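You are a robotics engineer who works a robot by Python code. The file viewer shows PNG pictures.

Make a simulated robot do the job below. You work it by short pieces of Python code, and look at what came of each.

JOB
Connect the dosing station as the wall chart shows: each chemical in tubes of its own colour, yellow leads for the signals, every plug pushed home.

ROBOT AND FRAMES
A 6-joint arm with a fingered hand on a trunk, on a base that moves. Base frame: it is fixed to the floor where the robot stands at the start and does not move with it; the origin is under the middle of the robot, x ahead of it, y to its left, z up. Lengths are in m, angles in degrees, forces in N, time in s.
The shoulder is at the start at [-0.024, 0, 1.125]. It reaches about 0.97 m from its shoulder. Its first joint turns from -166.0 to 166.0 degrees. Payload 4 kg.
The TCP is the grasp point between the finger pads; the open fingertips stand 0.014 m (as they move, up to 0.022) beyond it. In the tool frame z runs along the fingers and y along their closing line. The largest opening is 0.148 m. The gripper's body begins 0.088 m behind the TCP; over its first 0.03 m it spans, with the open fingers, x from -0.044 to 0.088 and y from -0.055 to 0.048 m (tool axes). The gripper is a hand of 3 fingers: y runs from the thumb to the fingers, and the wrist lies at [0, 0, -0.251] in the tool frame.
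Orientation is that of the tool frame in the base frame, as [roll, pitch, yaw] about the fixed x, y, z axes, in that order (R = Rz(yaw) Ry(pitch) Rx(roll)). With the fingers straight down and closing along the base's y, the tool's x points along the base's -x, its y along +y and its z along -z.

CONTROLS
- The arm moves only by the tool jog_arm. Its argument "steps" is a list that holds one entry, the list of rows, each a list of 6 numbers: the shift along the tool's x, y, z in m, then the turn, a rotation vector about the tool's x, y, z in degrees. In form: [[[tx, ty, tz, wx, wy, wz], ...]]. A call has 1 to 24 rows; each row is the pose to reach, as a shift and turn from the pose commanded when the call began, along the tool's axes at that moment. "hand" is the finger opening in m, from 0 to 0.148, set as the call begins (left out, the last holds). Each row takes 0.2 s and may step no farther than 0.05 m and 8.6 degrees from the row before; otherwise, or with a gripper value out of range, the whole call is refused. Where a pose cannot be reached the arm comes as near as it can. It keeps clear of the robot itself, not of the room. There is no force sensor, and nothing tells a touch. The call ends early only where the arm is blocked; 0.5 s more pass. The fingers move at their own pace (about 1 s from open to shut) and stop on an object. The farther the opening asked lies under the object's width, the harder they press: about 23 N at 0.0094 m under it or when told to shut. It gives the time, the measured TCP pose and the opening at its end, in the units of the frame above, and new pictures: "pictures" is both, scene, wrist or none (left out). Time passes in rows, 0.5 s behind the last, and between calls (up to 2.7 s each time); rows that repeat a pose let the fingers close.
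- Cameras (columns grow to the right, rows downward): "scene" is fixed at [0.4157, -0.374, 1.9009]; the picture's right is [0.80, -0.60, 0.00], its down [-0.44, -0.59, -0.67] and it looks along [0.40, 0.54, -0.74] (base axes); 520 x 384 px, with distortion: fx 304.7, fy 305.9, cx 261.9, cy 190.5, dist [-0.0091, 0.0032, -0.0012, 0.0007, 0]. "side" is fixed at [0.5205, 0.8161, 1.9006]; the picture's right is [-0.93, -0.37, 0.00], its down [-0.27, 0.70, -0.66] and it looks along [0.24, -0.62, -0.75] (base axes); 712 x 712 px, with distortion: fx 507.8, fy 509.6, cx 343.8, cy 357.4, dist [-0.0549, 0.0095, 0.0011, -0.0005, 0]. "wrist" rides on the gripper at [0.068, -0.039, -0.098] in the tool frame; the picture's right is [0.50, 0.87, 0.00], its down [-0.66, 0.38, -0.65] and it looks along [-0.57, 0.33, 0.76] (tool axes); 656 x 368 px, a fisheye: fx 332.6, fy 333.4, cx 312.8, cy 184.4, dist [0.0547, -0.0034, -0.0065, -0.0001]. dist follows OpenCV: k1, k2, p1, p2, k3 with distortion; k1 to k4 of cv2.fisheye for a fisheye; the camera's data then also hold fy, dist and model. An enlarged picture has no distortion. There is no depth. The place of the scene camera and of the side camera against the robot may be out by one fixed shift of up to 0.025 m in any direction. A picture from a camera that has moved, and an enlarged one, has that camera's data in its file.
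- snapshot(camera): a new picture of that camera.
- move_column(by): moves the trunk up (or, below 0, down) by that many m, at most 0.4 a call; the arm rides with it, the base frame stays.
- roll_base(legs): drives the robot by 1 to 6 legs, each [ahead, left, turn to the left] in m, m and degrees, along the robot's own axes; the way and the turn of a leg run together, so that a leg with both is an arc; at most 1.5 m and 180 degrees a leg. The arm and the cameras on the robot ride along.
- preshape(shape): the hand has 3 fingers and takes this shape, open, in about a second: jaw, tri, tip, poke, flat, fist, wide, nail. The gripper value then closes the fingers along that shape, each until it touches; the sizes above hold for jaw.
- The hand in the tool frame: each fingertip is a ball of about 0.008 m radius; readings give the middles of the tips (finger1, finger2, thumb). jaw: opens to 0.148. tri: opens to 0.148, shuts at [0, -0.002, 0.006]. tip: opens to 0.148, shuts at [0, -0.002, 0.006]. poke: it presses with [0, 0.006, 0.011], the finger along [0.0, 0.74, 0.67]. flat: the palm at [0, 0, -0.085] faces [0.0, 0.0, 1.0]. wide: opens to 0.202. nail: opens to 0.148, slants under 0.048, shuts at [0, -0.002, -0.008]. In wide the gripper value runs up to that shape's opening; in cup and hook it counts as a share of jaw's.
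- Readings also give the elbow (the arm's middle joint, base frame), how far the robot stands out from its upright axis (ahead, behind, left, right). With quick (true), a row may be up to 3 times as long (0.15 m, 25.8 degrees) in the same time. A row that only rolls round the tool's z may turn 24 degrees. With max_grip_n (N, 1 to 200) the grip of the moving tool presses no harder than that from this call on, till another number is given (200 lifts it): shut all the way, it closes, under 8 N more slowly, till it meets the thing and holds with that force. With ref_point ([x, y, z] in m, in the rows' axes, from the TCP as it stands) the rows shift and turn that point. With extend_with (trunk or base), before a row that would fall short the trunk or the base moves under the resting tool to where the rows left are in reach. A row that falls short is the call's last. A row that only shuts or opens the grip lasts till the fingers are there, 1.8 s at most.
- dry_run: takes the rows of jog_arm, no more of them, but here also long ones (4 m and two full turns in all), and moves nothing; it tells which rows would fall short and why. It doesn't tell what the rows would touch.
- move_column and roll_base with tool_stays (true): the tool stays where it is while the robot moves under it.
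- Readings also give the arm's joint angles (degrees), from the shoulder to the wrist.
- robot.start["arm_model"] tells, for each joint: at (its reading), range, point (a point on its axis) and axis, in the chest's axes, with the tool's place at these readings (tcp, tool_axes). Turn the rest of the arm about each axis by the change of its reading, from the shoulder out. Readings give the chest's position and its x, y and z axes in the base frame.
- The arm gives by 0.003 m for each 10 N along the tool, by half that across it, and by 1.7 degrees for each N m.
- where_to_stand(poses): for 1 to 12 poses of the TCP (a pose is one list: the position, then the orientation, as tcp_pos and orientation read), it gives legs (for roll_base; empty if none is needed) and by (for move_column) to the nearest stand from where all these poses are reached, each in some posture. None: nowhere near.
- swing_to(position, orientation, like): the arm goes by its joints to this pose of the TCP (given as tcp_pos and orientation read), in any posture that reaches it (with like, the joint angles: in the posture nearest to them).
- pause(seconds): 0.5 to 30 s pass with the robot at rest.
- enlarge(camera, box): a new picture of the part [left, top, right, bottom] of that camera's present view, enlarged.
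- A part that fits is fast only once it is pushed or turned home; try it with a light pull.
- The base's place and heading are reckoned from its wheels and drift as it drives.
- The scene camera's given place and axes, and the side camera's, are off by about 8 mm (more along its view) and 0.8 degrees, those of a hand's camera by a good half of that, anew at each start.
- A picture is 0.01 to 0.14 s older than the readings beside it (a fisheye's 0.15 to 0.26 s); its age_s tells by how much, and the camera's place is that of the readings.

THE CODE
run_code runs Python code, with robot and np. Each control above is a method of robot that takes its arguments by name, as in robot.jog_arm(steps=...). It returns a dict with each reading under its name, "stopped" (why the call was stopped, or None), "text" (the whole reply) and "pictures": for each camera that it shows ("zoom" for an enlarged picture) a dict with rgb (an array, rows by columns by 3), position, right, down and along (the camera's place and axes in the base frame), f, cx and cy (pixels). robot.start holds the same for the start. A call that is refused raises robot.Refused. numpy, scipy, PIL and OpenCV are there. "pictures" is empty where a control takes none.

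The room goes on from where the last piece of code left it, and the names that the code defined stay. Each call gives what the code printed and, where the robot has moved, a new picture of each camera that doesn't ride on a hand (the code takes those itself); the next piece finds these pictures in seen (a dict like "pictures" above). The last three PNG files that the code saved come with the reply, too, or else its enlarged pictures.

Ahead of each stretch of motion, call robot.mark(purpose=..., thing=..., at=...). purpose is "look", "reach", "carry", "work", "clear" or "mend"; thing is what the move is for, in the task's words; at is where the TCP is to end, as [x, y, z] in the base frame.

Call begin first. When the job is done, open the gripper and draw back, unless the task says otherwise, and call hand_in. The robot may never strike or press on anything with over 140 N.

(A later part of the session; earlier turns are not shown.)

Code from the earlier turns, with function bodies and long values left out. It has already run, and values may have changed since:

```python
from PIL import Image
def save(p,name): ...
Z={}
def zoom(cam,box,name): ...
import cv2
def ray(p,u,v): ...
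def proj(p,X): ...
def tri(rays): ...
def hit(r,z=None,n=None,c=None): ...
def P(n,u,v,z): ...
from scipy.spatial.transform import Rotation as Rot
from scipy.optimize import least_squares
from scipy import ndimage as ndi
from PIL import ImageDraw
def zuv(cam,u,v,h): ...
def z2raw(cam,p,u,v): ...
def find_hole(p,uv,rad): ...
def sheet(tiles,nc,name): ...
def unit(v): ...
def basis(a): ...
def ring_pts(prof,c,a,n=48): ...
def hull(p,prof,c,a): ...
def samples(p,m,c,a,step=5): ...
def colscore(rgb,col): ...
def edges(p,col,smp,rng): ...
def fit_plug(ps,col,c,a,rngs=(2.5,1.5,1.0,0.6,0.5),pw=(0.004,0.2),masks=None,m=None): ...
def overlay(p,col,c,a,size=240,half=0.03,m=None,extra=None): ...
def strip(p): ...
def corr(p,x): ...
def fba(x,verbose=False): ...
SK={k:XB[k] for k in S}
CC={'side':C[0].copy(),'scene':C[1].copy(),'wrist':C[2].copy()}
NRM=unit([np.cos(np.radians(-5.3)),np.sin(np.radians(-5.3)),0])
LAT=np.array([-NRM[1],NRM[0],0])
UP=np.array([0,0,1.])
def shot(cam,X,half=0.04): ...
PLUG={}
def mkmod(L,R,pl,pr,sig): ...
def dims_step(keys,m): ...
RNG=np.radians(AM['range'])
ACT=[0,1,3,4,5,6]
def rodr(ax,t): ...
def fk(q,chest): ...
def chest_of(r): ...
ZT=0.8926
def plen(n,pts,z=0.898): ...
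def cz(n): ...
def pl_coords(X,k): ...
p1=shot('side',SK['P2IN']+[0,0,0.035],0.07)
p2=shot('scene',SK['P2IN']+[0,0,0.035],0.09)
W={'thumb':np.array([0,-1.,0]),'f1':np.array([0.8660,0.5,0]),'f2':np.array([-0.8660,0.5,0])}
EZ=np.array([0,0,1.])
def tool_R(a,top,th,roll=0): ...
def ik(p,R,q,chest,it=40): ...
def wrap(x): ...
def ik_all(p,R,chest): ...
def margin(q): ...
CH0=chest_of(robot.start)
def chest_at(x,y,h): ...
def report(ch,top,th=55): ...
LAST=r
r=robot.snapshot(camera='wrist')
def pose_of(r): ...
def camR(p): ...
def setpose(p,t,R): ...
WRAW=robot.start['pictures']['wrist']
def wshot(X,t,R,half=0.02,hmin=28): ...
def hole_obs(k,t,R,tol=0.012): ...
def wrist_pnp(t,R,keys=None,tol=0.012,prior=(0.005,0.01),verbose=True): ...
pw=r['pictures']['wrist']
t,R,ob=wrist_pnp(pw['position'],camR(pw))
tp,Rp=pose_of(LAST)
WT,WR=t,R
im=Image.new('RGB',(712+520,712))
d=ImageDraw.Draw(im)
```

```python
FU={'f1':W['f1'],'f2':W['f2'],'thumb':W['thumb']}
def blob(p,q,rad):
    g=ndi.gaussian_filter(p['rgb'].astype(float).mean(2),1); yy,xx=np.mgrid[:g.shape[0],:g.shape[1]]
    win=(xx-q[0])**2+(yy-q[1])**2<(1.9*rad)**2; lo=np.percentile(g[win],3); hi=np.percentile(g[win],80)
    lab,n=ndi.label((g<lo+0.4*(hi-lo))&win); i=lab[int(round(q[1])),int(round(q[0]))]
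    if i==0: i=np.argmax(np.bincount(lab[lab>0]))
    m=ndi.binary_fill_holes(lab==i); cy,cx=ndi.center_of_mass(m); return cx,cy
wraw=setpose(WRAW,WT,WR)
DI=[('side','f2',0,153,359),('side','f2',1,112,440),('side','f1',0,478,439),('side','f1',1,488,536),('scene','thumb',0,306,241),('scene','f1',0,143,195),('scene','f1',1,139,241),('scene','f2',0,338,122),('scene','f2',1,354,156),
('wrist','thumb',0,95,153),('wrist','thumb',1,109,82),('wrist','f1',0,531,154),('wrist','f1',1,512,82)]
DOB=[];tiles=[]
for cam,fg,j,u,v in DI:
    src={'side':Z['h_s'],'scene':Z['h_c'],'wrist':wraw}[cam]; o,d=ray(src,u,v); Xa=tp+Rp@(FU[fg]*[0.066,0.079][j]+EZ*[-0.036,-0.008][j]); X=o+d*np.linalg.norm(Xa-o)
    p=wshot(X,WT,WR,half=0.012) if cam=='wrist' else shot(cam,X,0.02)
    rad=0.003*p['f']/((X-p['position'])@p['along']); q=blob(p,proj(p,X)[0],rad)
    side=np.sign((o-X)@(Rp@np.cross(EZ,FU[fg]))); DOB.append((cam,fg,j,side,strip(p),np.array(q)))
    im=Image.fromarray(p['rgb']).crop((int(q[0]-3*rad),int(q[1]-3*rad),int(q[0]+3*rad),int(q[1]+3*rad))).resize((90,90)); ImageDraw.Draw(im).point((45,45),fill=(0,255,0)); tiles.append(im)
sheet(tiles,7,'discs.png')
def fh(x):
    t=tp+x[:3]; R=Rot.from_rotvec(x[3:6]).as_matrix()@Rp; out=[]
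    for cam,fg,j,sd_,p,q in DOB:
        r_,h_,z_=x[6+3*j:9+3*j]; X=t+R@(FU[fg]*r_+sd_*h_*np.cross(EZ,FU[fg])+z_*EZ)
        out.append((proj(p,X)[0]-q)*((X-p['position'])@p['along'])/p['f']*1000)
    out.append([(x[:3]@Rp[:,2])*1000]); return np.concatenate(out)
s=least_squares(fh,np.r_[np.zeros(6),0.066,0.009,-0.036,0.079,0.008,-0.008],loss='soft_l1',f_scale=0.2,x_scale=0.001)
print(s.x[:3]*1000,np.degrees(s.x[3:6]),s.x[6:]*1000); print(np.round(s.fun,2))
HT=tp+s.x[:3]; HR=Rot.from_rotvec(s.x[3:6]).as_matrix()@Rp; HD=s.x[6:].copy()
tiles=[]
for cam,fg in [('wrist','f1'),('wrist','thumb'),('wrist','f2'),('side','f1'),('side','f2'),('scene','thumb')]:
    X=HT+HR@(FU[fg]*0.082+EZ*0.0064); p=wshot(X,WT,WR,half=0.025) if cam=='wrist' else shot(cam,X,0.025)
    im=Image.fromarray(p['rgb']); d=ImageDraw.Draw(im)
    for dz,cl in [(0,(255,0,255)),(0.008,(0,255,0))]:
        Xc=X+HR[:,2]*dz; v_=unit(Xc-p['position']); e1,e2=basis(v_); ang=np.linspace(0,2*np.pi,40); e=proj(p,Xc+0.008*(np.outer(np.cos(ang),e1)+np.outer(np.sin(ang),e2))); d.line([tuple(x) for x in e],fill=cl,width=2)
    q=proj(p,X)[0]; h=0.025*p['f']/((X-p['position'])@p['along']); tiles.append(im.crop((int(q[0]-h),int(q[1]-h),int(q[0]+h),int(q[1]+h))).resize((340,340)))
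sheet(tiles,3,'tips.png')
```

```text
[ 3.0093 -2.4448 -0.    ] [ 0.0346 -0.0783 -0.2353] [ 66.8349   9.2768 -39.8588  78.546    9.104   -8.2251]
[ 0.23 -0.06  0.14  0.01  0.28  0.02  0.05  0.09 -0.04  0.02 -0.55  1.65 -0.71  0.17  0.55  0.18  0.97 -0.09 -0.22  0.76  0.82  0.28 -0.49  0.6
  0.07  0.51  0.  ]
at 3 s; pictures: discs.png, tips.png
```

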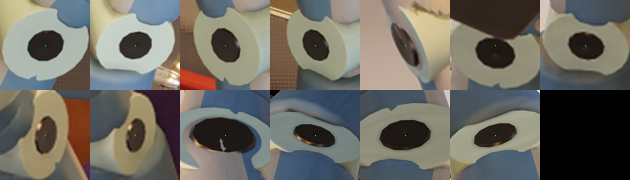

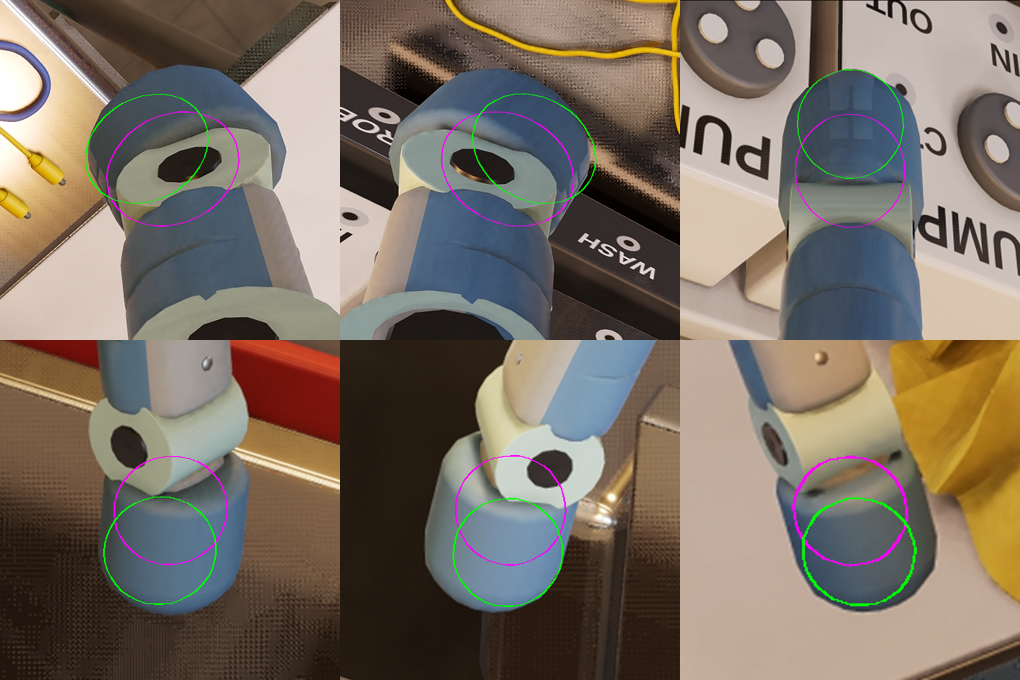

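```python
from scipy.interpolate import PchipInterpolator, BSpline
HT=HT+HR[:,2]*0.008
# world-from-robot and camera-in-tool, first estimate
RWR=Rot.from_euler('z',-0.27,degrees=True).as_matrix(); TWR=HT-RWR@tp
XT=HR.T@(WT-HT); XR=HR.T@WR
CAL=[(tp.copy(),Rp.copy(),WT.copy(),WR.copy())]
print(TWR,XT)
def r2w(p,R): return RWR@p+TWR,RWR@R
def w2r(p,R): return RWR.T@(p-TWR),RWR.T@R
def qof(r): return np.radians(np.array(r['joint angles'])[ACT])
def chestw(): return r2w(*chest_of(LAST))
def here(): return r2w(*pose_of(LAST))
SPH=[((0,0,0.004),0.004),((0.0,-0.04,-0.04),0.012),((0.035,0.02,-0.04),0.012),((-0.035,0.02,-0.04),0.012),((0,0,-0.105),0.05),((0,0,-0.15),0.047),((0,0,-0.2),0.05),((0,0,-0.251),0.078),((0.082,-0.047,-0.115),0.028)]
def clear(q,ch):
    t,R,pts,axs=fk(q,ch); Cs=[(t+R@np.array(c),r) for c,r in SPH]+[(pts[4]+(pts[3]-pts[4])*f,0.07) for f in (0.35,0.7,1.0)]
    best=(9,'')
    for i,(c,r) in enumerate(Cs):
        d=(SK['A']-c)@NRM
        def box(lo,hi): return np.linalg.norm(np.maximum(0,np.maximum(np.array(lo)-c,c-np.array(hi))))
        ds={'table':c[2]-ZT if c[0]>0.4 else 1,'panel':np.hypot(max(d,0),max(0,c[2]-1.22)) if d>0 or c[2]>1.22 else d,'wall':d+0.07,'shelf':min(box([0.745,0.615,1.20],[1.2,1.6,1.25]),box([0.85,0.62,1.08],[1.2,1.6,1.25]))}
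        for k,v in ds.items():
            if v-r<best[0]: best=(v-r,k+str(i))
    return best
def spline(Qs,n=400):
    Qs=np.array(Qs); k=min(3,len(Qs)-1); m=len(Qs)-k; kn=np.r_[np.zeros(k),np.linspace(0,1,m+1),np.ones(k)]
    return BSpline(kn,Qs,k)(np.linspace(0,1,n))
def resample(Q,ch,vp=0.042,vr=7.5,vq=11,v0=0.3,v1=0.25):
    F=[fk(q,ch)[:2] for q in Q]; ds=[0]
    for i in range(1,len(Q)):
        ds.append(max(np.linalg.norm(F[i][0]-F[i-1][0])/vp,np.degrees(np.linalg.norm(Rot.from_matrix(F[i-1][1].T@F[i][1]).as_rotvec()))/vr,np.degrees(np.abs(Q[i]-Q[i-1]).max())/vq,1e-9))
    s=np.cumsum(ds); L=s[-1]; v=np.minimum(1,np.minimum(np.sqrt(v0**2+0.7*s),np.sqrt(v1**2+0.5*(L-s)))); T=np.cumsum(np.array(ds)/v); n=max(1,int(np.ceil(T[-1])))
    return np.array([[np.interp(tt,T,Q[:,j]) for j in range(6)] for tt in np.linspace(0,T[-1],n+1)[1:]])
def mkrows(poses,p0,R0): return [np.r_[R0.T@(p-p0),np.degrees(Rot.from_matrix(R0.T@R).as_rotvec())].round(5).tolist() for p,R in poses]
def qnow():
    q,e=ik(*here(),qof(LAST),chestw()); return q if np.abs(q-qof(LAST)).max()<0.15 else qof(LAST)
def summary(Qr,ch):
    cl=[clear(q,ch) for q in Qr]; i=int(np.argmin([c[0] for c in cl]))
    print('rows',len(Qr),'min clear',round(cl[i][0],3),cl[i][1],'at',i,'margin',round(min(margin(q) for q in Qr)),'min|q6|',round(np.degrees(np.abs(Qr[:,4]).min())),'end q',np.round(np.degrees(Qr[-1])))
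def solve(p,R,sign=1):
    so=[q for q in ik_all(p,R,chestw()) if q[4]*sign>0]; return so[0] if so else None
PINCH=np.array([0,0.0093,0.006])
def grasp_pose(c,a,th,sp=0.0205,h=0.009,roll=0):
    ah=unit(a*[1,1,0]); R=tool_R(ah,'thumb',th,roll); P_=c-sp*a; P_[2]=ZT+h
    return P_-R@PINCH,R
c,a=PLUG['R1b']; pg,Rg=grasp_pose(c,a,55)
ch=chestw(); q0=qnow(); q1=solve(pg+[0,0,0.045],Rg); q1b=solve(pg+[0,0,0.12]-0.04*a,Rg)
Qr=resample(spline([q0,(q0+q1b)/2,q1b,q1]),ch); summary(Qr,ch)
poses=[fk(q,ch)[:2] for q in Qr]
for p,R in poses[::3]: print(p,R[:,2])
rows=mkrows(poses,*here()); print(robot.dry_run(steps=[rows[:24]])['text'])
```

```text
[ 0.002   0.0005 -0.008 ] [ 0.072  -0.041  -0.1062]
rows 15 min clear 0.059 table0 at 14 margin 4 min|q6| 57 end q [-26.  38.  98. -80.  57. -45.]
[0.6367 0.2123 1.3918] [-0.0121 -0.0433 -0.9991]
[0.7057 0.1936 1.298 ] [-0.0447 -0.3312 -0.9426]
[0.7766 0.1999 1.1979] [ 0.0699 -0.6237 -0.7787]
[0.8333 0.2457 1.1001] [ 0.32   -0.718  -0.6183]
[0.8599 0.2963 0.997 ] [ 0.5152 -0.6414 -0.5688]
every row is in reach
fingertips at the last pose, as now bent (base frame): [[0.797, 0.267, 0.929], [0.904, 0.36, 0.929], [0.897, 0.261, 1.03]]
at 3 s; pictures: scene, side
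```

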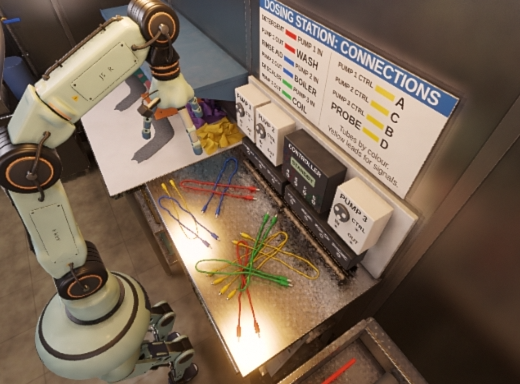

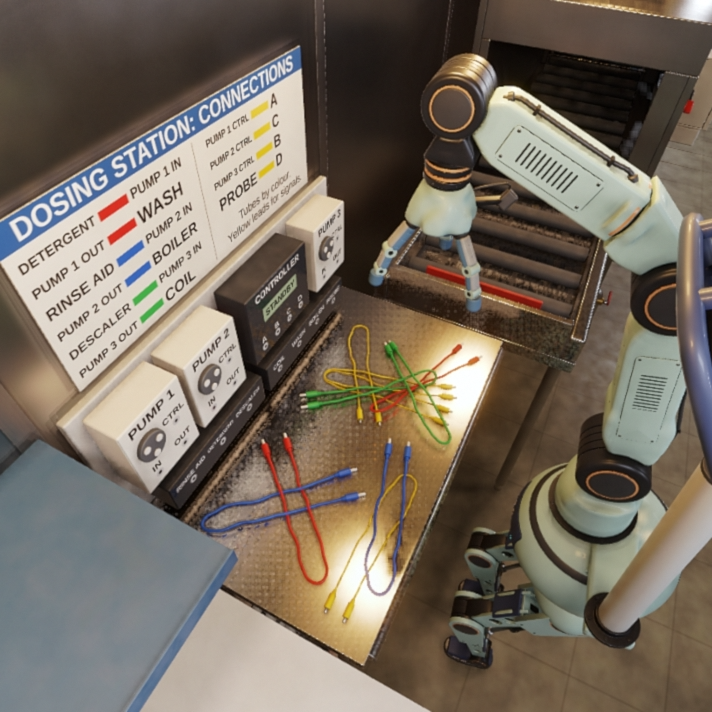

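```python
CMD=None  # commanded pose, robot frame
def run(poses,hand=None,grip=None,quiet=False,rel=False):
    """poses in the world frame"""
    global LAST,CMD
    if CMD is None: CMD=pose_of(LAST)
    pr=[w2r(p,R) for p,R in poses]; n=len(pr); nch=int(np.ceil(n/24)); sz=int(np.ceil(n/nch))
    for i in range(0,n,sz):
        part=pr[i:i+sz]; kw={}
        if hand is not None and i==0: kw['hand']=float(hand)
        if grip is not None and i==0: kw['max_grip_n']=float(grip)
        r=robot.jog_arm(steps=[mkrows(part,*CMD)],**kw); LAST=r; CMD=part[-1]
        p,R=pose_of(r); e=(p-CMD[0])*1000; er=np.degrees(Rot.from_matrix(R@CMD[1].T).as_rotvec())
        if not quiet: print('t',r['time'],'tcp',r['tcp_pos'],'err',e.round(1),er.round(1),'w',r['width'],'tips',r['fingertips'],'q',np.array(r['joint angles'])[ACT],'stop',r['stopped'])
        if r['stopped'] or np.linalg.norm(e)>8:
            print('!!',r['text']); CMD=None; return False
    return True
def cmdw():
    return r2w(*(CMD if CMD is not None else pose_of(LAST)))
def mark(purpose,thing,p): robot.mark(purpose=purpose,thing=thing,at=[round(float(x),4) for x in w2r(p,np.eye(3))[0]])
mark('reach','first plug of a red tube',pg)
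run(poses,hand=0.030)
print(LAST['text'])
def camw():
    p,R=here(); return p+R@XT,R@XR
pw=robot.snapshot(camera='wrist')['pictures']['wrist']; save(pw,'w.png')
```

```text
t 6.3 tcp [0.8621, 0.3002, 0.965] err [-1.   0.5 -0.7] [-0.  -0.1  0.1] w 0.0292 tips [[0.018, 0.0112, 0.0057], [-0.0195, 0.0108, 0.0057], [-0.0002, -0.023, 0.0063]] q [-26.1  38.3  97.8 -80.2  56.5 -45.1] stop None
time: 6.3
tcp_pos: [0.8621, 0.3002, 0.965]
orientation: [-124.9, 0.1, -138.6]
width: 0.0292
shape: jaw
fingertips: [[0.018, 0.0112, 0.0057], [-0.0195, 0.0108, 0.0057], [-0.0002, -0.023, 0.0063]]
joint angles: [-26.1, 38.3, 0.0, 97.8, -80.2, 56.5, -45.1]
elbow: [0.521, 0.3371, 1.3584]
joints allow a turn about the tool's z of: [210.0, -120.0]
trunk travel left (down, up): [-0.275, 0.042]
robot x, y, heading: [0.2756, 0.2199, -0.2]
stands out: [0.616, 0.278, 0.34, 0.26]
chest position: [0.2202, 0.2199, 1.1291]
chest axes: [[0.9912, 0.0008, -0.1322], [-0.0008, 1.0, 0.0], [0.1322, 0.0001, 0.9912]]
at 6 s; pictures: scene, side, w.png
```

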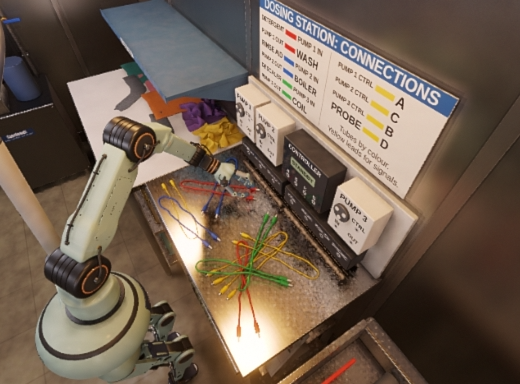

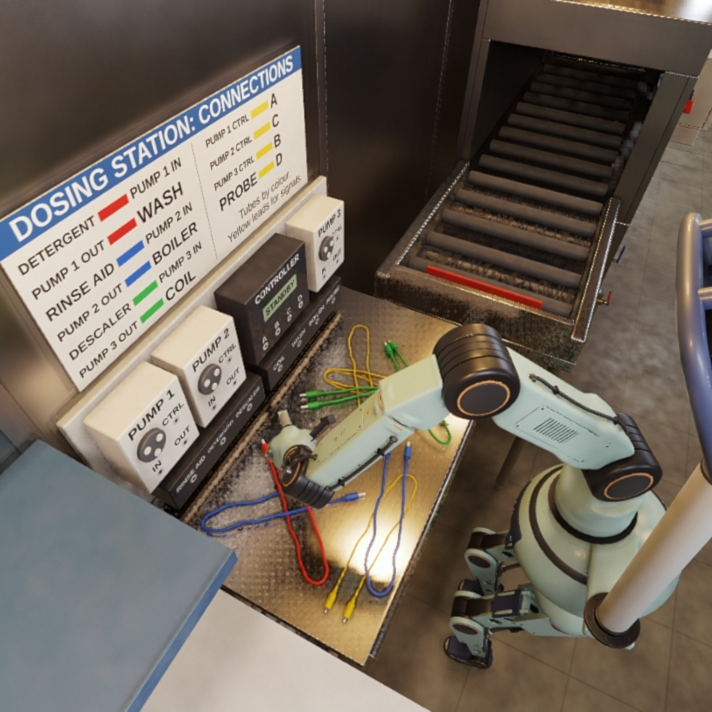

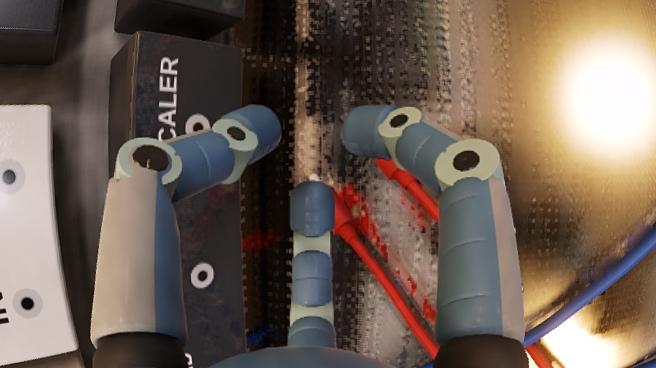

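```python
t,R=camw(); WT,WR,ob=wrist_pnp(t,R)
p,Rt=here()
def circ(d,p,X,r,cl,ox=0,oy=0,w=1):
    v_=unit(X-p['position']); e1,e2=basis(v_); ang=np.linspace(0,2*np.pi,40); e=proj(p,X+r*(np.outer(np.cos(ang),e1)+np.outer(np.sin(ang),e2)))+[ox,oy]; d.line([tuple(x) for x in e],fill=cl,width=w)
Z['h_s']=shot('side',p,0.07); Z['h_c']=shot('scene',p-0.03*Rt[:,2],0.1); Z['h_w']=wshot(p,WT,WR,half=0.07)
im=Image.new('RGB',(712+520,712)); im.paste(Image.fromarray(Z['h_s']['rgb']),(0,0)); im.paste(Image.fromarray(Z['h_c']['rgb']),(712,0)); d=ImageDraw.Draw(im)
im2=Image.fromarray(Z['h_w']['rgb']); d2=ImageDraw.Draw(im2)
for f in LAST['fingertips']:
    X=p+Rt@f; circ(d,Z['h_s'],X,0.008,(255,0,255)); circ(d,Z['h_c'],X,0.008,(255,0,255),712); circ(d2,Z['h_w'],X,0.008,(255,0,255))
im.save('hand.png'); im2.save('hand2.png')
```

```text
pnp ['P2IN', 'P2OUT', 'DET'] dt [4.0654 0.922  1.6237] dr [-0.0827  0.3041 -0.1191] res [0.08 0.07 0.06]
at 6 s; pictures: hand.png, hand2.png
```

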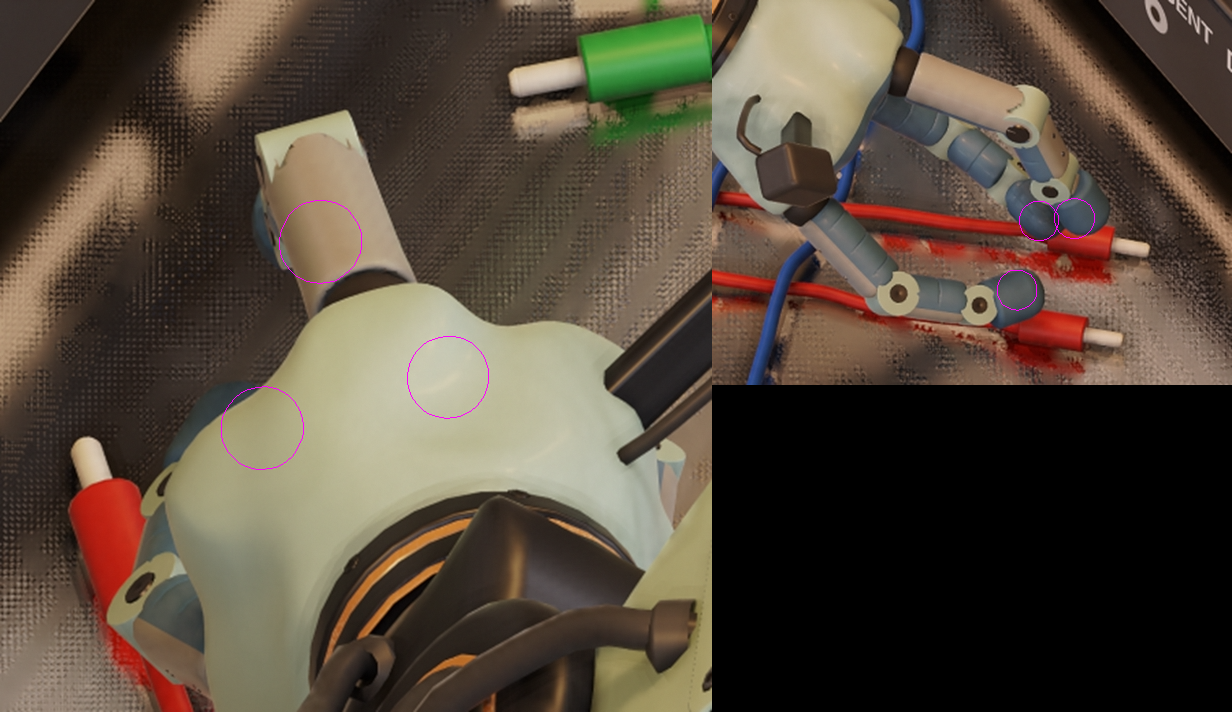

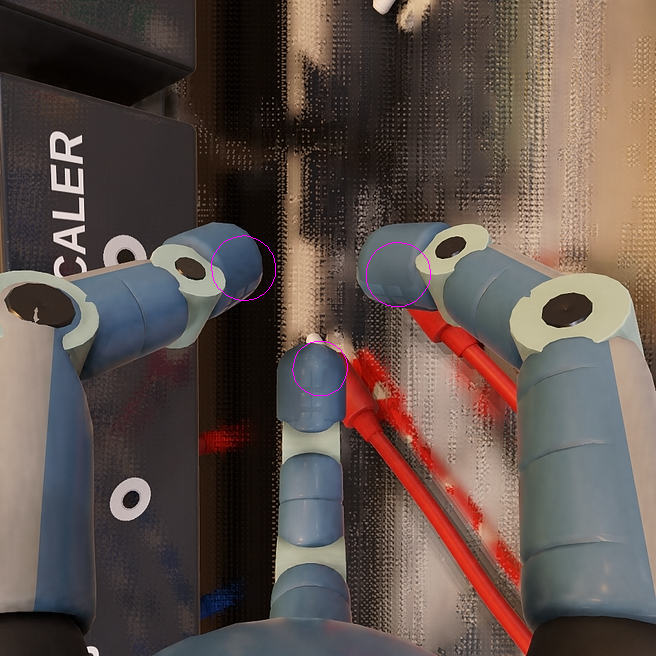

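```python
STN=[dict(read=(tp.copy(),Rp.copy()),cam=(CAL[0][2],CAL[0][3]),discs=DOB,sock=None)]
# socket observations of the first stop are summed up by its camera pose
def get_discs(DI,srcs,p,Rt,guess):
    out=[];tiles=[]
    for cam,fg,j,u,v in DI:
        o,d=ray(srcs[cam],u,v); Xa=p+Rt@(FU[fg]*guess[j][0]+EZ*guess[j][1]); X=o+d*np.linalg.norm(Xa-o)
        q_=wshot(X,WT,WR,half=0.012) if cam=='wrist' else shot(cam,X,0.02)
        rad=0.003*q_['f']/((X-q_['position'])@q_['along']); q=blob(q_,proj(q_,X)[0],rad)
        out.append((cam,fg,j,np.sign((o-X)@(Rt@np.cross(EZ,FU[fg]))),strip(q_),np.array(q)))
        im=Image.fromarray(q_['rgb']).crop((int(q[0]-3*rad),int(q[1]-3*rad),int(q[0]+3*rad),int(q[1]+3*rad))).resize((80,80)); ImageDraw.Draw(im).point((40,40),fill=(0,255,0)); tiles.append(im)
    sheet(tiles,10,'discs.png'); return out
D2=get_discs([('scene','thumb',0,306,132),('scene','thumb',1,337,191),('scene','f1',0,185,292),('scene','f1',1,267,304),('side','f2',0,140,586),('wrist','thumb',0,41,303),('wrist','thumb',1,189,270),('wrist','f1',0,567,310),('wrist','f1',1,451,247)],{'side':Z['h_s'],'scene':Z['h_c'],'wrist':Z['h_w']},p,Rt,[(0.05,-0.035),(0.03,-0.008)])
STN.append(dict(read=pose_of(LAST),cam=(WT.copy(),WR.copy()),discs=D2,sock=ob))
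def rel(p,t0,R0,t1,R1):
    # picture p was made with camera pose (t0,R0); give it pose (t1,R1)
    return setpose(p,t1,R1)
def fcal(x,verbose=False):
    Rw=Rot.from_rotvec(x[3:6]).as_matrix()@RWR; tw=TWR+x[:3]; xt=XT+x[6:9]; xr=Rot.from_rotvec(x[9:12]).as_matrix()@XR; h=x[12]; out=[x[3:5]/0.002]
    for i,st in enumerate(STN):
        y=x[13+10*i:23+10*i]; t=Rw@st['read'][0]+tw+y[:3]; R=Rot.from_rotvec(y[3:6]).as_matrix()@Rw@st['read'][1]
        out+=[y[:3]/0.0007,y[3:6]/0.002]
        ct=t+R@xt; cR=R@xr
        if st['sock'] is None: out+=[(ct-st['cam'][0])/0.0002,Rot.from_matrix(cR@st['cam'][1].T).as_rotvec()/0.0004]
        else:
            for k,(pp,u,v) in st['sock'].items():
                q=setpose(pp,ct,cR); out.append((proj(q,SK[k])[0]-[u,v])*((SK[k]-ct)@cR[:,2])/q['f']/0.00012)
        for cam,fg,j,sd_,pp,q in st['discs']:
            X=t+R@(FU[fg]*y[6+2*j]+sd_*h*np.cross(EZ,FU[fg])+y[7+2*j]*EZ)
            if cam=='wrist': pp=setpose(pp,ct,cR)
            e=(proj(pp,X)[0]-q)*((X-pp['position'])@pp['along'])/pp['f']; out.append(e/(0.0003 if cam=='wrist' or i else 0.0008))
            if verbose: print(i,cam,fg,j,(e*1000).round(2))
    return np.concatenate(out)
x0=np.r_[np.zeros(12),0.0092,np.zeros(6),0.067,-0.048,0.0785,-0.016,np.zeros(6),0.05,-0.04,0.03,-0.01]
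s=least_squares(fcal,x0,loss='soft_l1',x_scale=0.001); fcal(s.x,True); x=s.x
print('TWR',TWR+x[:3],np.degrees(Rot.from_matrix(Rot.from_rotvec(x[3:6]).as_matrix()@RWR).as_rotvec()),'XT',XT+x[6:9],np.degrees(x[9:12]),'h',x[12]); print(x[13:].reshape(-1,10)*1000)
print('sd',np.sqrt(np.diag(np.linalg.inv(s.jac.T@s.jac)))[:13]*1000)
```

```text
0 side f2 0 [ 0.6  -0.18]
0 side f2 1 [ 0.74 -0.44]
0 side f1 0 [0.59 0.15]
0 side f1 1 [ 0.08 -0.19]
0 scene thumb 0 [-0.14  0.14]
0 scene f1 0 [-0.53  1.84]
0 scene f1 1 [-0.54  0.07]
0 scene f2 0 [0.06 0.45]
0 scene f2 1 [ 0.53 -0.05]
0 wrist thumb 0 [-0.15  0.16]
0 wrist thumb 1 [ 0.87 -0.23]
0 wrist f1 0 [-0.11  0.02]
0 wrist f1 1 [0.33 0.08]
1 scene thumb 0 [-0.18  0.15]
1 scene thumb 1 [ 4.51 -0.08]
1 scene f1 0 [0.08 0.23]
1 scene f1 1 [-0.1  -1.76]
1 side f2 0 [-0.16  0.06]
1 wrist thumb 0 [1.72 0.48]
1 wrist thumb 1 [-2.78 -3.88]
1 wrist f1 0 [ 0.48 -0.06]
1 wrist f1 1 [-0.94  0.76]
TWR [ 0.0053  0.0016 -0.0081] [ 0.0105 -0.1195 -0.3164] XT [ 0.071  -0.0409 -0.105 ] [-0.0615  0.1099 -0.0832] h 0.00896170697981891
[[ -0.7243  -0.4669   0.0706  -0.6049  -1.2047  -0.0392  66.6899 -46.3608  78.1841 -15.1671]
 [  0.7243   0.4669  -0.0706  -0.6587   1.7066  -0.4101  51.8914 -39.4255  37.665   -9.2723]]
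sd [3.0082 3.0413 2.8008 1.5813 2.2062 2.7129 0.3251 0.3373 1.9789 2.1992 2.3124 2.2828 0.3094]
at 6 s; pictures: discs.png
```

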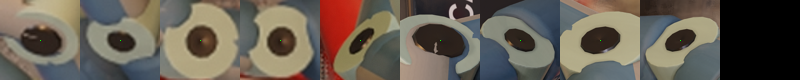

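```python
def fcal(x,verbose=False):
    Rw=Rot.from_rotvec(x[3:6]).as_matrix()@RWR; tw=TWR+x[:3]; xt=XT+x[6:9]; xr=Rot.from_rotvec(x[9:12]).as_matrix()@XR; h=x[12:14]; out=[x[3:5]/0.002,(h-0.009)/0.0005]
    for i,st in enumerate(STN):
        y=x[14+14*i:28+14*i]; t=Rw@st['read'][0]+tw+y[:3]; R=Rot.from_rotvec(y[3:6]).as_matrix()@Rw@st['read'][1]
        out+=[y[:3]/0.0007,y[3:6]/0.002,(y[10:14]-y[6:10])/0.01,(y[6:10]-[0.05,-0.04,0.04,-0.01])/0.1]
        ct=t+R@xt; cR=R@xr
        if st['sock'] is None: out+=[(ct-st['cam'][0])/0.0002,Rot.from_matrix(cR@st['cam'][1].T).as_rotvec()/0.0004]
        else:
            for k,(pp,u,v) in st['sock'].items():
                q=setpose(pp,ct,cR); out.append((proj(q,SK[k])[0]-[u,v])*((SK[k]-ct)@cR[:,2])/q['f']/0.00012)
        for cam,fg,j,sd_,pp,q in st['discs']:
            o=6+2*j+(4 if fg=='thumb' else 0)
            X=t+R@(FU[fg]*y[o]+sd_*h[j]*np.cross(EZ,FU[fg])+y[o+1]*EZ)
            if cam=='wrist': pp=setpose(pp,ct,cR)
            e=(proj(pp,X)[0]-q)*((X-pp['position'])@pp['along'])/pp['f']; out.append(e/(0.0003 if cam=='wrist' or i else 0.0008))
            if verbose: print(i,cam,fg,j,(e*1000).round(2))
    return np.concatenate(out)
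x0=np.r_[np.zeros(12),0.009,0.009,np.zeros(6),[0.067,-0.048,0.0785,-0.016]*2,np.zeros(6),[0.05,-0.04,0.035,-0.01]*2]
s=least_squares(fcal,x0,loss='soft_l1',x_scale=0.001); fcal(s.x,True); x=s.x
print('TWR',TWR+x[:3],np.degrees(Rot.from_matrix(Rot.from_rotvec(x[3:6]).as_matrix()@RWR).as_rotvec()),'XT',XT+x[6:9],np.degrees(x[9:12]),'h',x[12:14]); print(x[14:].reshape(-1,14)*1000)
print('sd',np.sqrt(np.diag(np.linalg.inv(s.jac.T@s.jac)))[:14]*1000)
```

```text
0 side f2 0 [ 0.66 -0.25]
0 side f2 1 [ 0.51 -0.06]
0 side f1 0 [ 0.33 -0.03]
0 side f1 1 [0.11 0.21]
0 scene thumb 0 [-0.34  0.24]
0 scene f1 0 [-0.61  1.7 ]
0 scene f1 1 [-0.33  0.38]
0 scene f2 0 [0.24 0.06]
0 scene f2 1 [0.38 0.21]
0 wrist thumb 0 [-0.01  0.02]
0 wrist thumb 1 [ 0. -0.]
0 wrist f1 0 [-0.02  0.07]
0 wrist f1 1 [0.04 0.14]
1 scene thumb 0 [ 0.05 -0.27]
1 scene thumb 1 [-0.12 -0.01]
1 scene f1 0 [ 0.12 -0.02]
1 scene f1 1 [ 0.06 -0.02]
1 side f2 0 [-0.08  0.04]
1 wrist thumb 0 [ 0.14 -0.01]
1 wrist thumb 1 [ 0.02 -0.23]
1 wrist f1 0 [0.03 0.12]
1 wrist f1 1 [0.07 0.06]
TWR [ 0.0066  0.0009 -0.0093] [ 0.0083 -0.1652 -0.2698] XT [ 0.0711 -0.041  -0.1056] [-0.0346  0.1421 -0.0169] h [0.0093 0.0087]
[[ -0.6882  -0.2511   0.2999  -0.1188  -0.9799   0.2861  66.6475 -47.2945  78.2284 -15.0994  66.7477 -46.8644  78.9218 -16.0774]
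 [  0.6882   0.2511  -0.2999  -0.4421   0.5075  -0.4416  51.4493 -40.2672  38.8417  -8.8155  53.4488 -40.3795  34.0591 -13.0483]]
sd [3.2407 3.5492 2.7952 1.7616 2.3424 2.8991 0.2942 0.4088 1.9108 2.4323 2.2812 2.5734 0.3156 0.3334]
at 6 s; pictures: none, as the robot has not moved
```

```python
RWR=Rot.from_rotvec(x[3:6]).as_matrix()@RWR; TWR=TWR+x[:3]; XT=XT+x[6:9]; XR=Rot.from_rotvec(x[9:12]).as_matrix()@XR
def hand_true(keys=None,verbose=True):
    t,R=camw(); ct,cR,ob=wrist_pnp(t,R,keys,tol=0.007,prior=(0.0015,0.003),verbose=verbose); Rh=cR@XR.T
    return ct-Rh@XT,Rh,ct,cR,ob
ph,Rh,WT,WR,ob=hand_true(); pc,Rc=cmdw(); print('true-cmd',(ph-pc)*1000,np.degrees(Rot.from_matrix(Rh@Rc.T).as_rotvec()))
def line(p0,R0,p1,R1,fr):
    rv=Rot.from_matrix(R1@R0.T).as_rotvec(); return [(p0+(p1-p0)*f,Rot.from_rotvec(rv*f).as_matrix()@R0) for f in fr]
c,a=PLUG['R1b']; pg,Rg=grasp_pose(c,a,55,sp=0.0215,h=0.0108)
off=ph-pc
run(line(pc,Rc,pg-off,Rg,[0.3,0.65,0.9,1]))
ph,Rh,WT,WR,ob=hand_true(); print('true-aim',(ph-pg)*1000,np.degrees(Rot.from_matrix(Rh@Rg.T).as_rotvec()))
for f in LAST['fingertips']: X=ph+Rh@f; print('tip',(X[2]-ZT)*1000,'along',(X-c)@a*1000,'lat',(X-c)@unit(np.cross(UP,a))*1000)
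def views(X,half=0.04,name='v.png',tips=True):
    ps=[wshot(X,WT,WR,half=half),shot('scene',X,half),shot('side',X,half)]; tl=[]
    for p in ps:
        im=Image.fromarray(p['rgb']); d=ImageDraw.Draw(im)
        if tips:
            for f in LAST['fingertips']: circ(d,p,ph+Rh@f,0.008,(255,0,255))
        q=proj(p,X)[0]; h=half*p['f']/((X-p['position'])@p['along']); tl.append(im.crop((int(q[0]-h),int(q[1]-h),int(q[0]+h),int(q[1]+h))).resize((440,440),Image.BICUBIC))
    sheet(tl,3,name); return ps
ps=views(c-0.015*a)
```

```text
pnp ['P2IN', 'P2OUT', 'DET'] dt [ 1.0841  0.3653 -0.0583] dr [-0.0316  0.0847 -0.017 ] res [0.12 0.1  0.08]
true-cmd [-0.0411  0.8162 -0.8586] [-0.0422 -0.0567  0.1092]
t 7.3 tcp [0.86, 0.3001, 0.9215] err [-0.5  0.8 -0.6] [ 0.1 -0.2  0. ] w 0.0292 tips [[0.018, 0.0112, 0.0057], [-0.0195, 0.0108, 0.0057], [-0.0002, -0.023, 0.0063]] q [-26.   43.2  97.5 -83.3  55.8 -39.6] stop None
pnp ['DESC'] dt [ 0.0835  0.9903 -0.1612] dr [0.0108 0.0065 0.0399] res [0.01]
true-aim [-0.3717  1.0719  0.0558] [ 0.1598 -0.1685  0.067 ]
tip 9.398989309922223 along -23.882503840513046 lat -17.528767821900335
tip 9.878453821455246 along -23.70065268810318 lat 19.969840693832822
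tip 37.139851540887506 along -4.0123043167935295 lat 0.5825409528312127
at 7 s; pictures: scene, side, v.png
```

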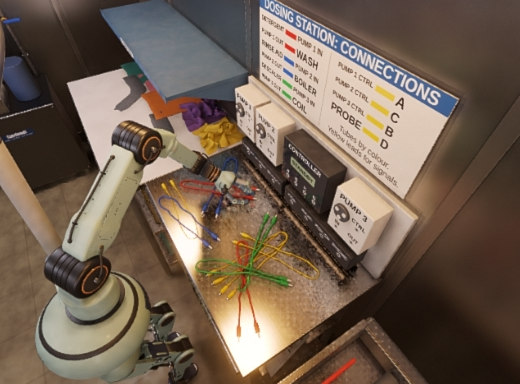

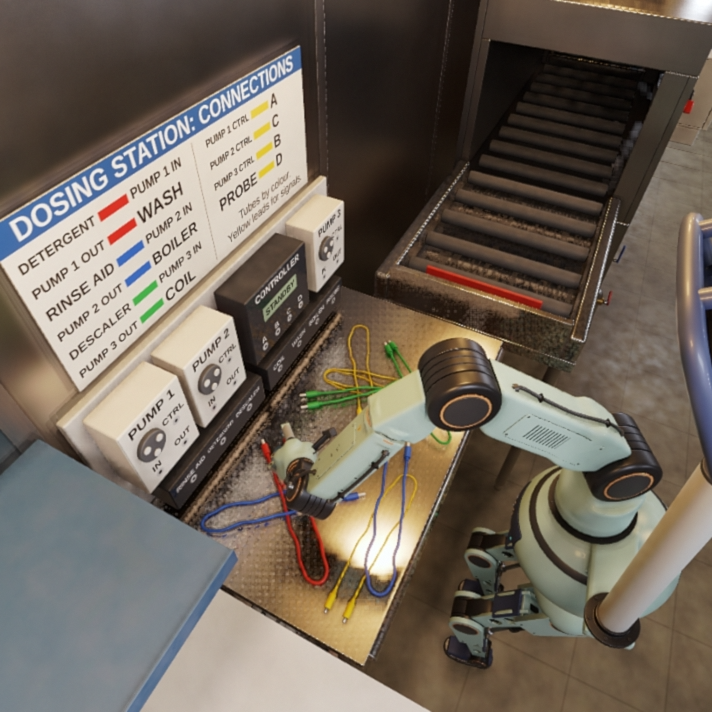

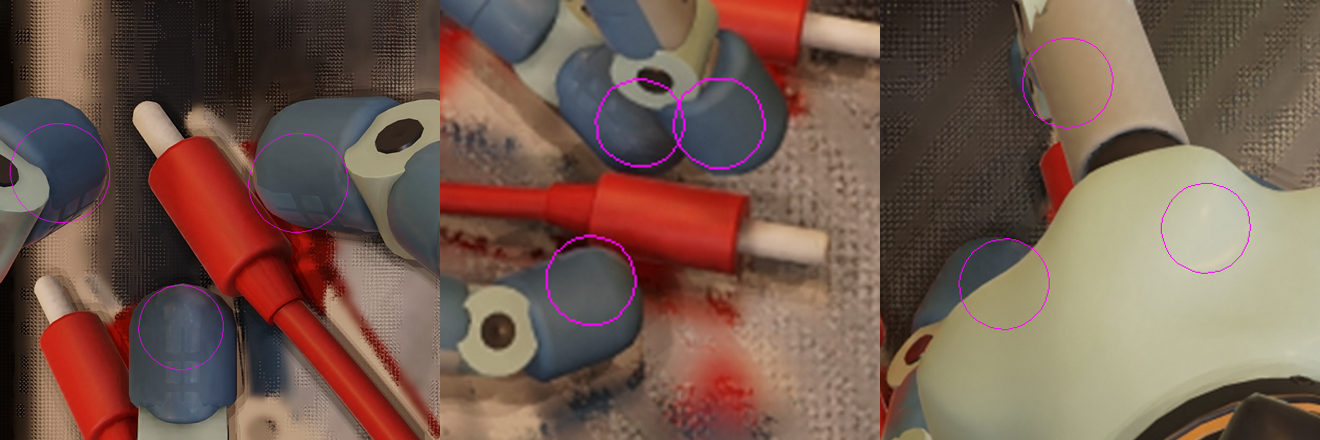

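```python
pc,Rc=cmdw(); lat=unit(np.cross(UP,a))
run([(pc+[0,0,-0.002]-0.001*lat+0.0005*a,Rc)],hand=0.024)
run([cmdw()],hand=0.0,grip=20)
ph,Rh,WT,WR,ob=hand_true()
def tipsrel(c,a):
    l=unit(np.cross(UP,a)); u=np.cross(a,l)
    for nm,f in zip(['f1','f2','th'],LAST['fingertips']): X=ph+Rh@f; print(nm,'over table %.1f along %.1f lat %.1f up %.1f dist %.1f'%((X[2]-ZT)*1000,(X-c)@a*1000,(X-c)@l*1000,(X-c)@u*1000,np.linalg.norm(np.cross(X-c,a))*1000))
ps=views(c-0.015*a)
c2,a2,q=fit_plug(ps[:2],'red',c,a); print(c2-c,a2,q); tipsrel(c2,a2)
sheet([overlay(p,'red',c2,a2,size=330) for p in ps[:2]],2,'fit.png')
```

```text
t 8.1 tcp [0.8599, 0.2981, 0.9206] err [-0.2 -0.2  0.5] [ 0.2 -0.2  0. ] w 0.0248 tips [[0.0134, 0.0062, 0.0044], [-0.013, 0.0071, 0.0032], [-0.0001, -0.0171, 0.0042]] q [-25.8  43.2  97.8 -83.6  55.6 -39.3] stop None
t 10.0 tcp [0.8597, 0.2983, 0.9211] err [-0.4  0.   1. ] [ 0.2 -0.2  0. ] w 0.0076 tips [[0.0103, 0.0032, 0.0037], [-0.0113, 0.0031, 0.0039], [0.0001, -0.0017, 0.0021]] q [-25.9  43.2  97.8 -83.6  55.6 -39.4] stop None
pnp ['DESC'] dt [-0.0568  1.5375 -1.0507] dr [0.018  0.0418 0.0517] res [0.01]
[-0.0009 -0.0012  0.0015] [ 0.637  -0.7661  0.0862] 0.875
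f1 over table 15.8 along -19.8 lat -10.0 up 8.4 dist 13.1
f2 over table 15.8 along -20.1 lat 11.6 up 8.5 dist 14.4
th over table 20.8 along -18.1 lat 0.2 up 13.2 dist 13.2
at 10 s; pictures: scene, side, v.png, fit.png
```

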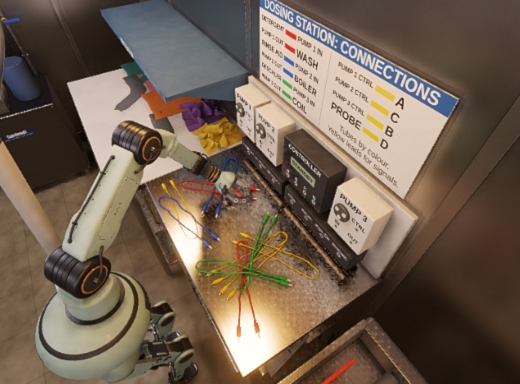

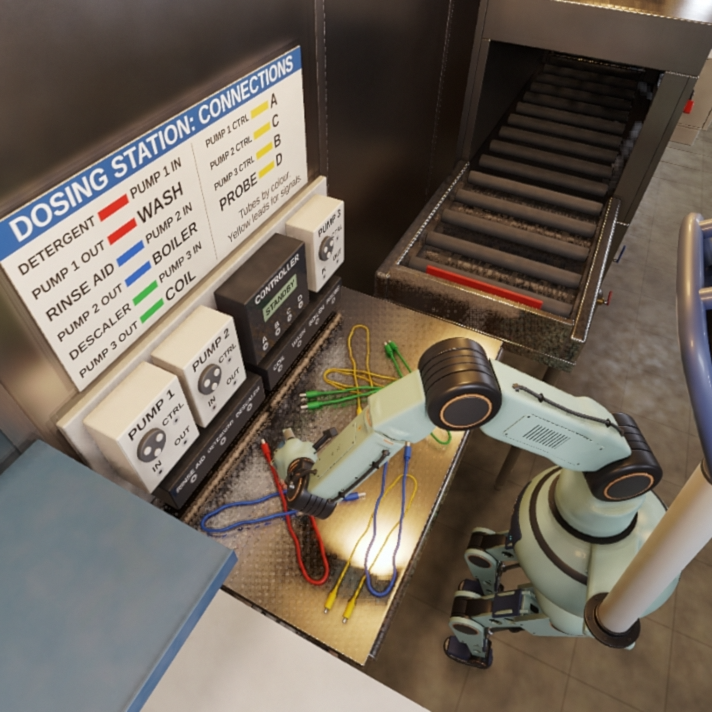

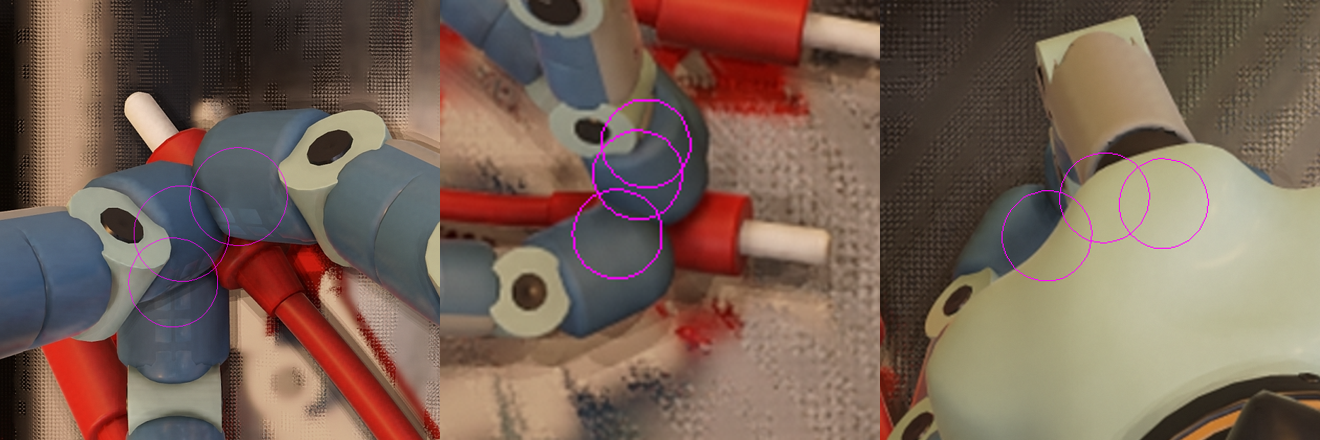

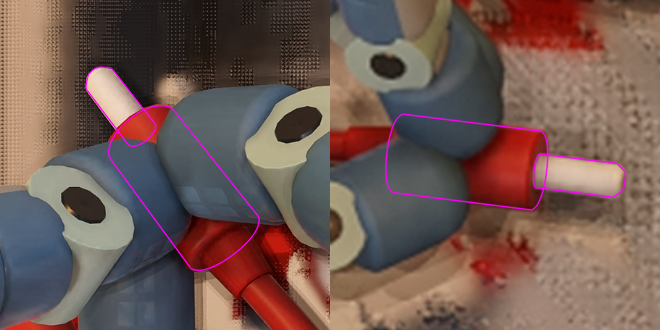

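```python
mark('mend','first plug of a red tube',pg)
pc,Rc=cmdw()
run([(pc,Rc),(pc+[0,0,-0.0015],Rc),(pc+[0,0,-0.003],Rc)],hand=0.020)
ph,Rh,WT,WR,ob=hand_true()
ps=views(c-0.015*a)
c2,a2,q=fit_plug(ps[:2],'red',c,a); print(c2-c,a2,q); tipsrel(c2,a2)
```

```text
t 11.5 tcp [0.8601, 0.2997, 0.918] err [0.  1.4 0.9] [ 0.2 -0.2  0. ] w 0.0205 tips [[0.0162, 0.0078, 0.005], [-0.0166, 0.0079, 0.0062], [-0.0004, -0.0182, 0.0063]] q [-25.9  43.5  97.8 -83.8  55.6 -39. ] stop None
pnp ['DESC'] dt [-0.0802  0.3708 -0.6169] dr [0.0077 0.0277 0.0162] res [0.]
[-0.0015 -0.001   0.001 ] [ 0.6336 -0.7737 -0.004 ] 0.59
f1 over table 8.6 along -21.0 lat -15.3 up -0.1 dist 15.3
f2 over table 8.0 along -21.1 lat 17.5 up -0.7 dist 17.5
th over table 29.2 along -5.7 lat 1.6 up 20.6 dist 20.7
at 12 s; pictures: scene, side, v.png
```

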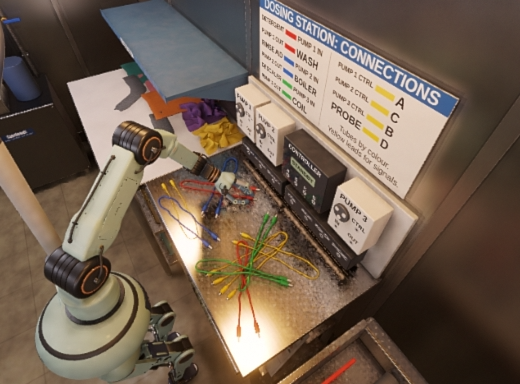

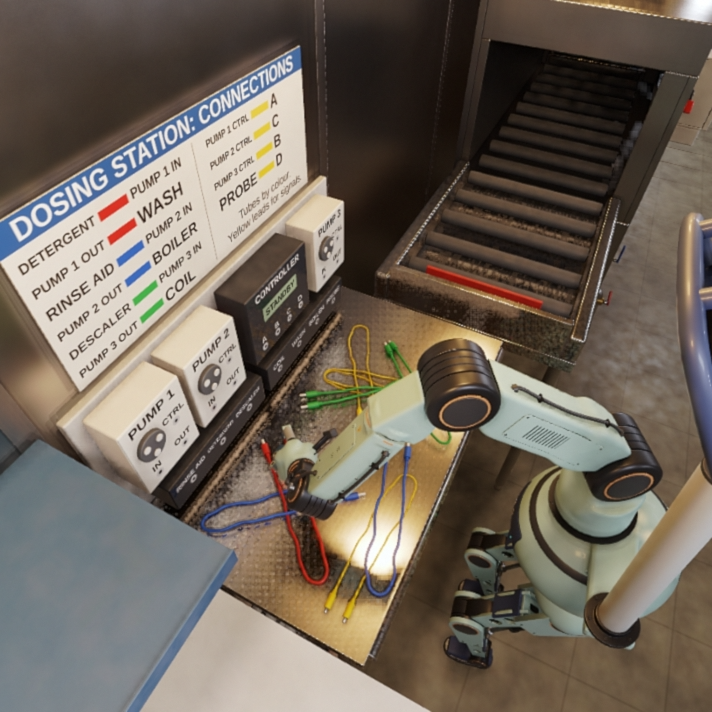

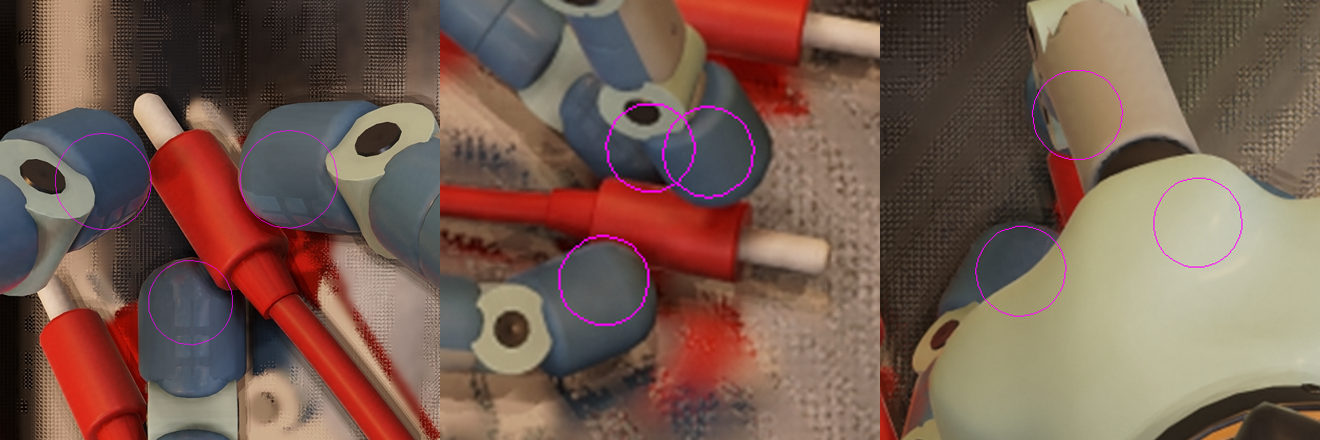

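```python
pc,Rc=cmdw()
run([(pc+[0,0,-0.001],Rc)]*2,hand=0.013)
ph,Rh,WT,WR,ob=hand_true()
ps=views(c-0.015*a)
c2,a2,q=fit_plug(ps[:2],'red',c2,a2); print(c2-c,a2,q); tipsrel(c2,a2)
sheet([overlay(p,'red',c2,a2,size=330) for p in ps[:2]],2,'fit.png')
```

```text
t 12.8 tcp [0.8604, 0.2987, 0.917] err [0.3 0.4 0.9] [ 0.1 -0.2  0. ] w 0.0158 tips [[0.0139, 0.0045, 0.0038], [-0.013, 0.0038, 0.0042], [0.0001, -0.0073, 0.0013]] q [-25.8  43.7  97.7 -83.9  55.6 -38.9] stop None
pnp ['DESC'] dt [-0.1335  0.8282 -1.5104] dr [0.0145 0.053  0.0333] res [0.01]
[-0.0013 -0.0019  0.0016] [ 0.6409 -0.7671 -0.03  ] 0.6394557823129252
f1 over table 10.1 along -20.7 lat -12.6 up 0.2 dist 12.6
f2 over table 10.5 along -20.5 lat 14.3 up 0.7 dist 14.3
th over table 21.2 along -16.6 lat 1.2 up 11.5 dist 11.6
at 13 s; pictures: scene, side, v.png, fit.png
```

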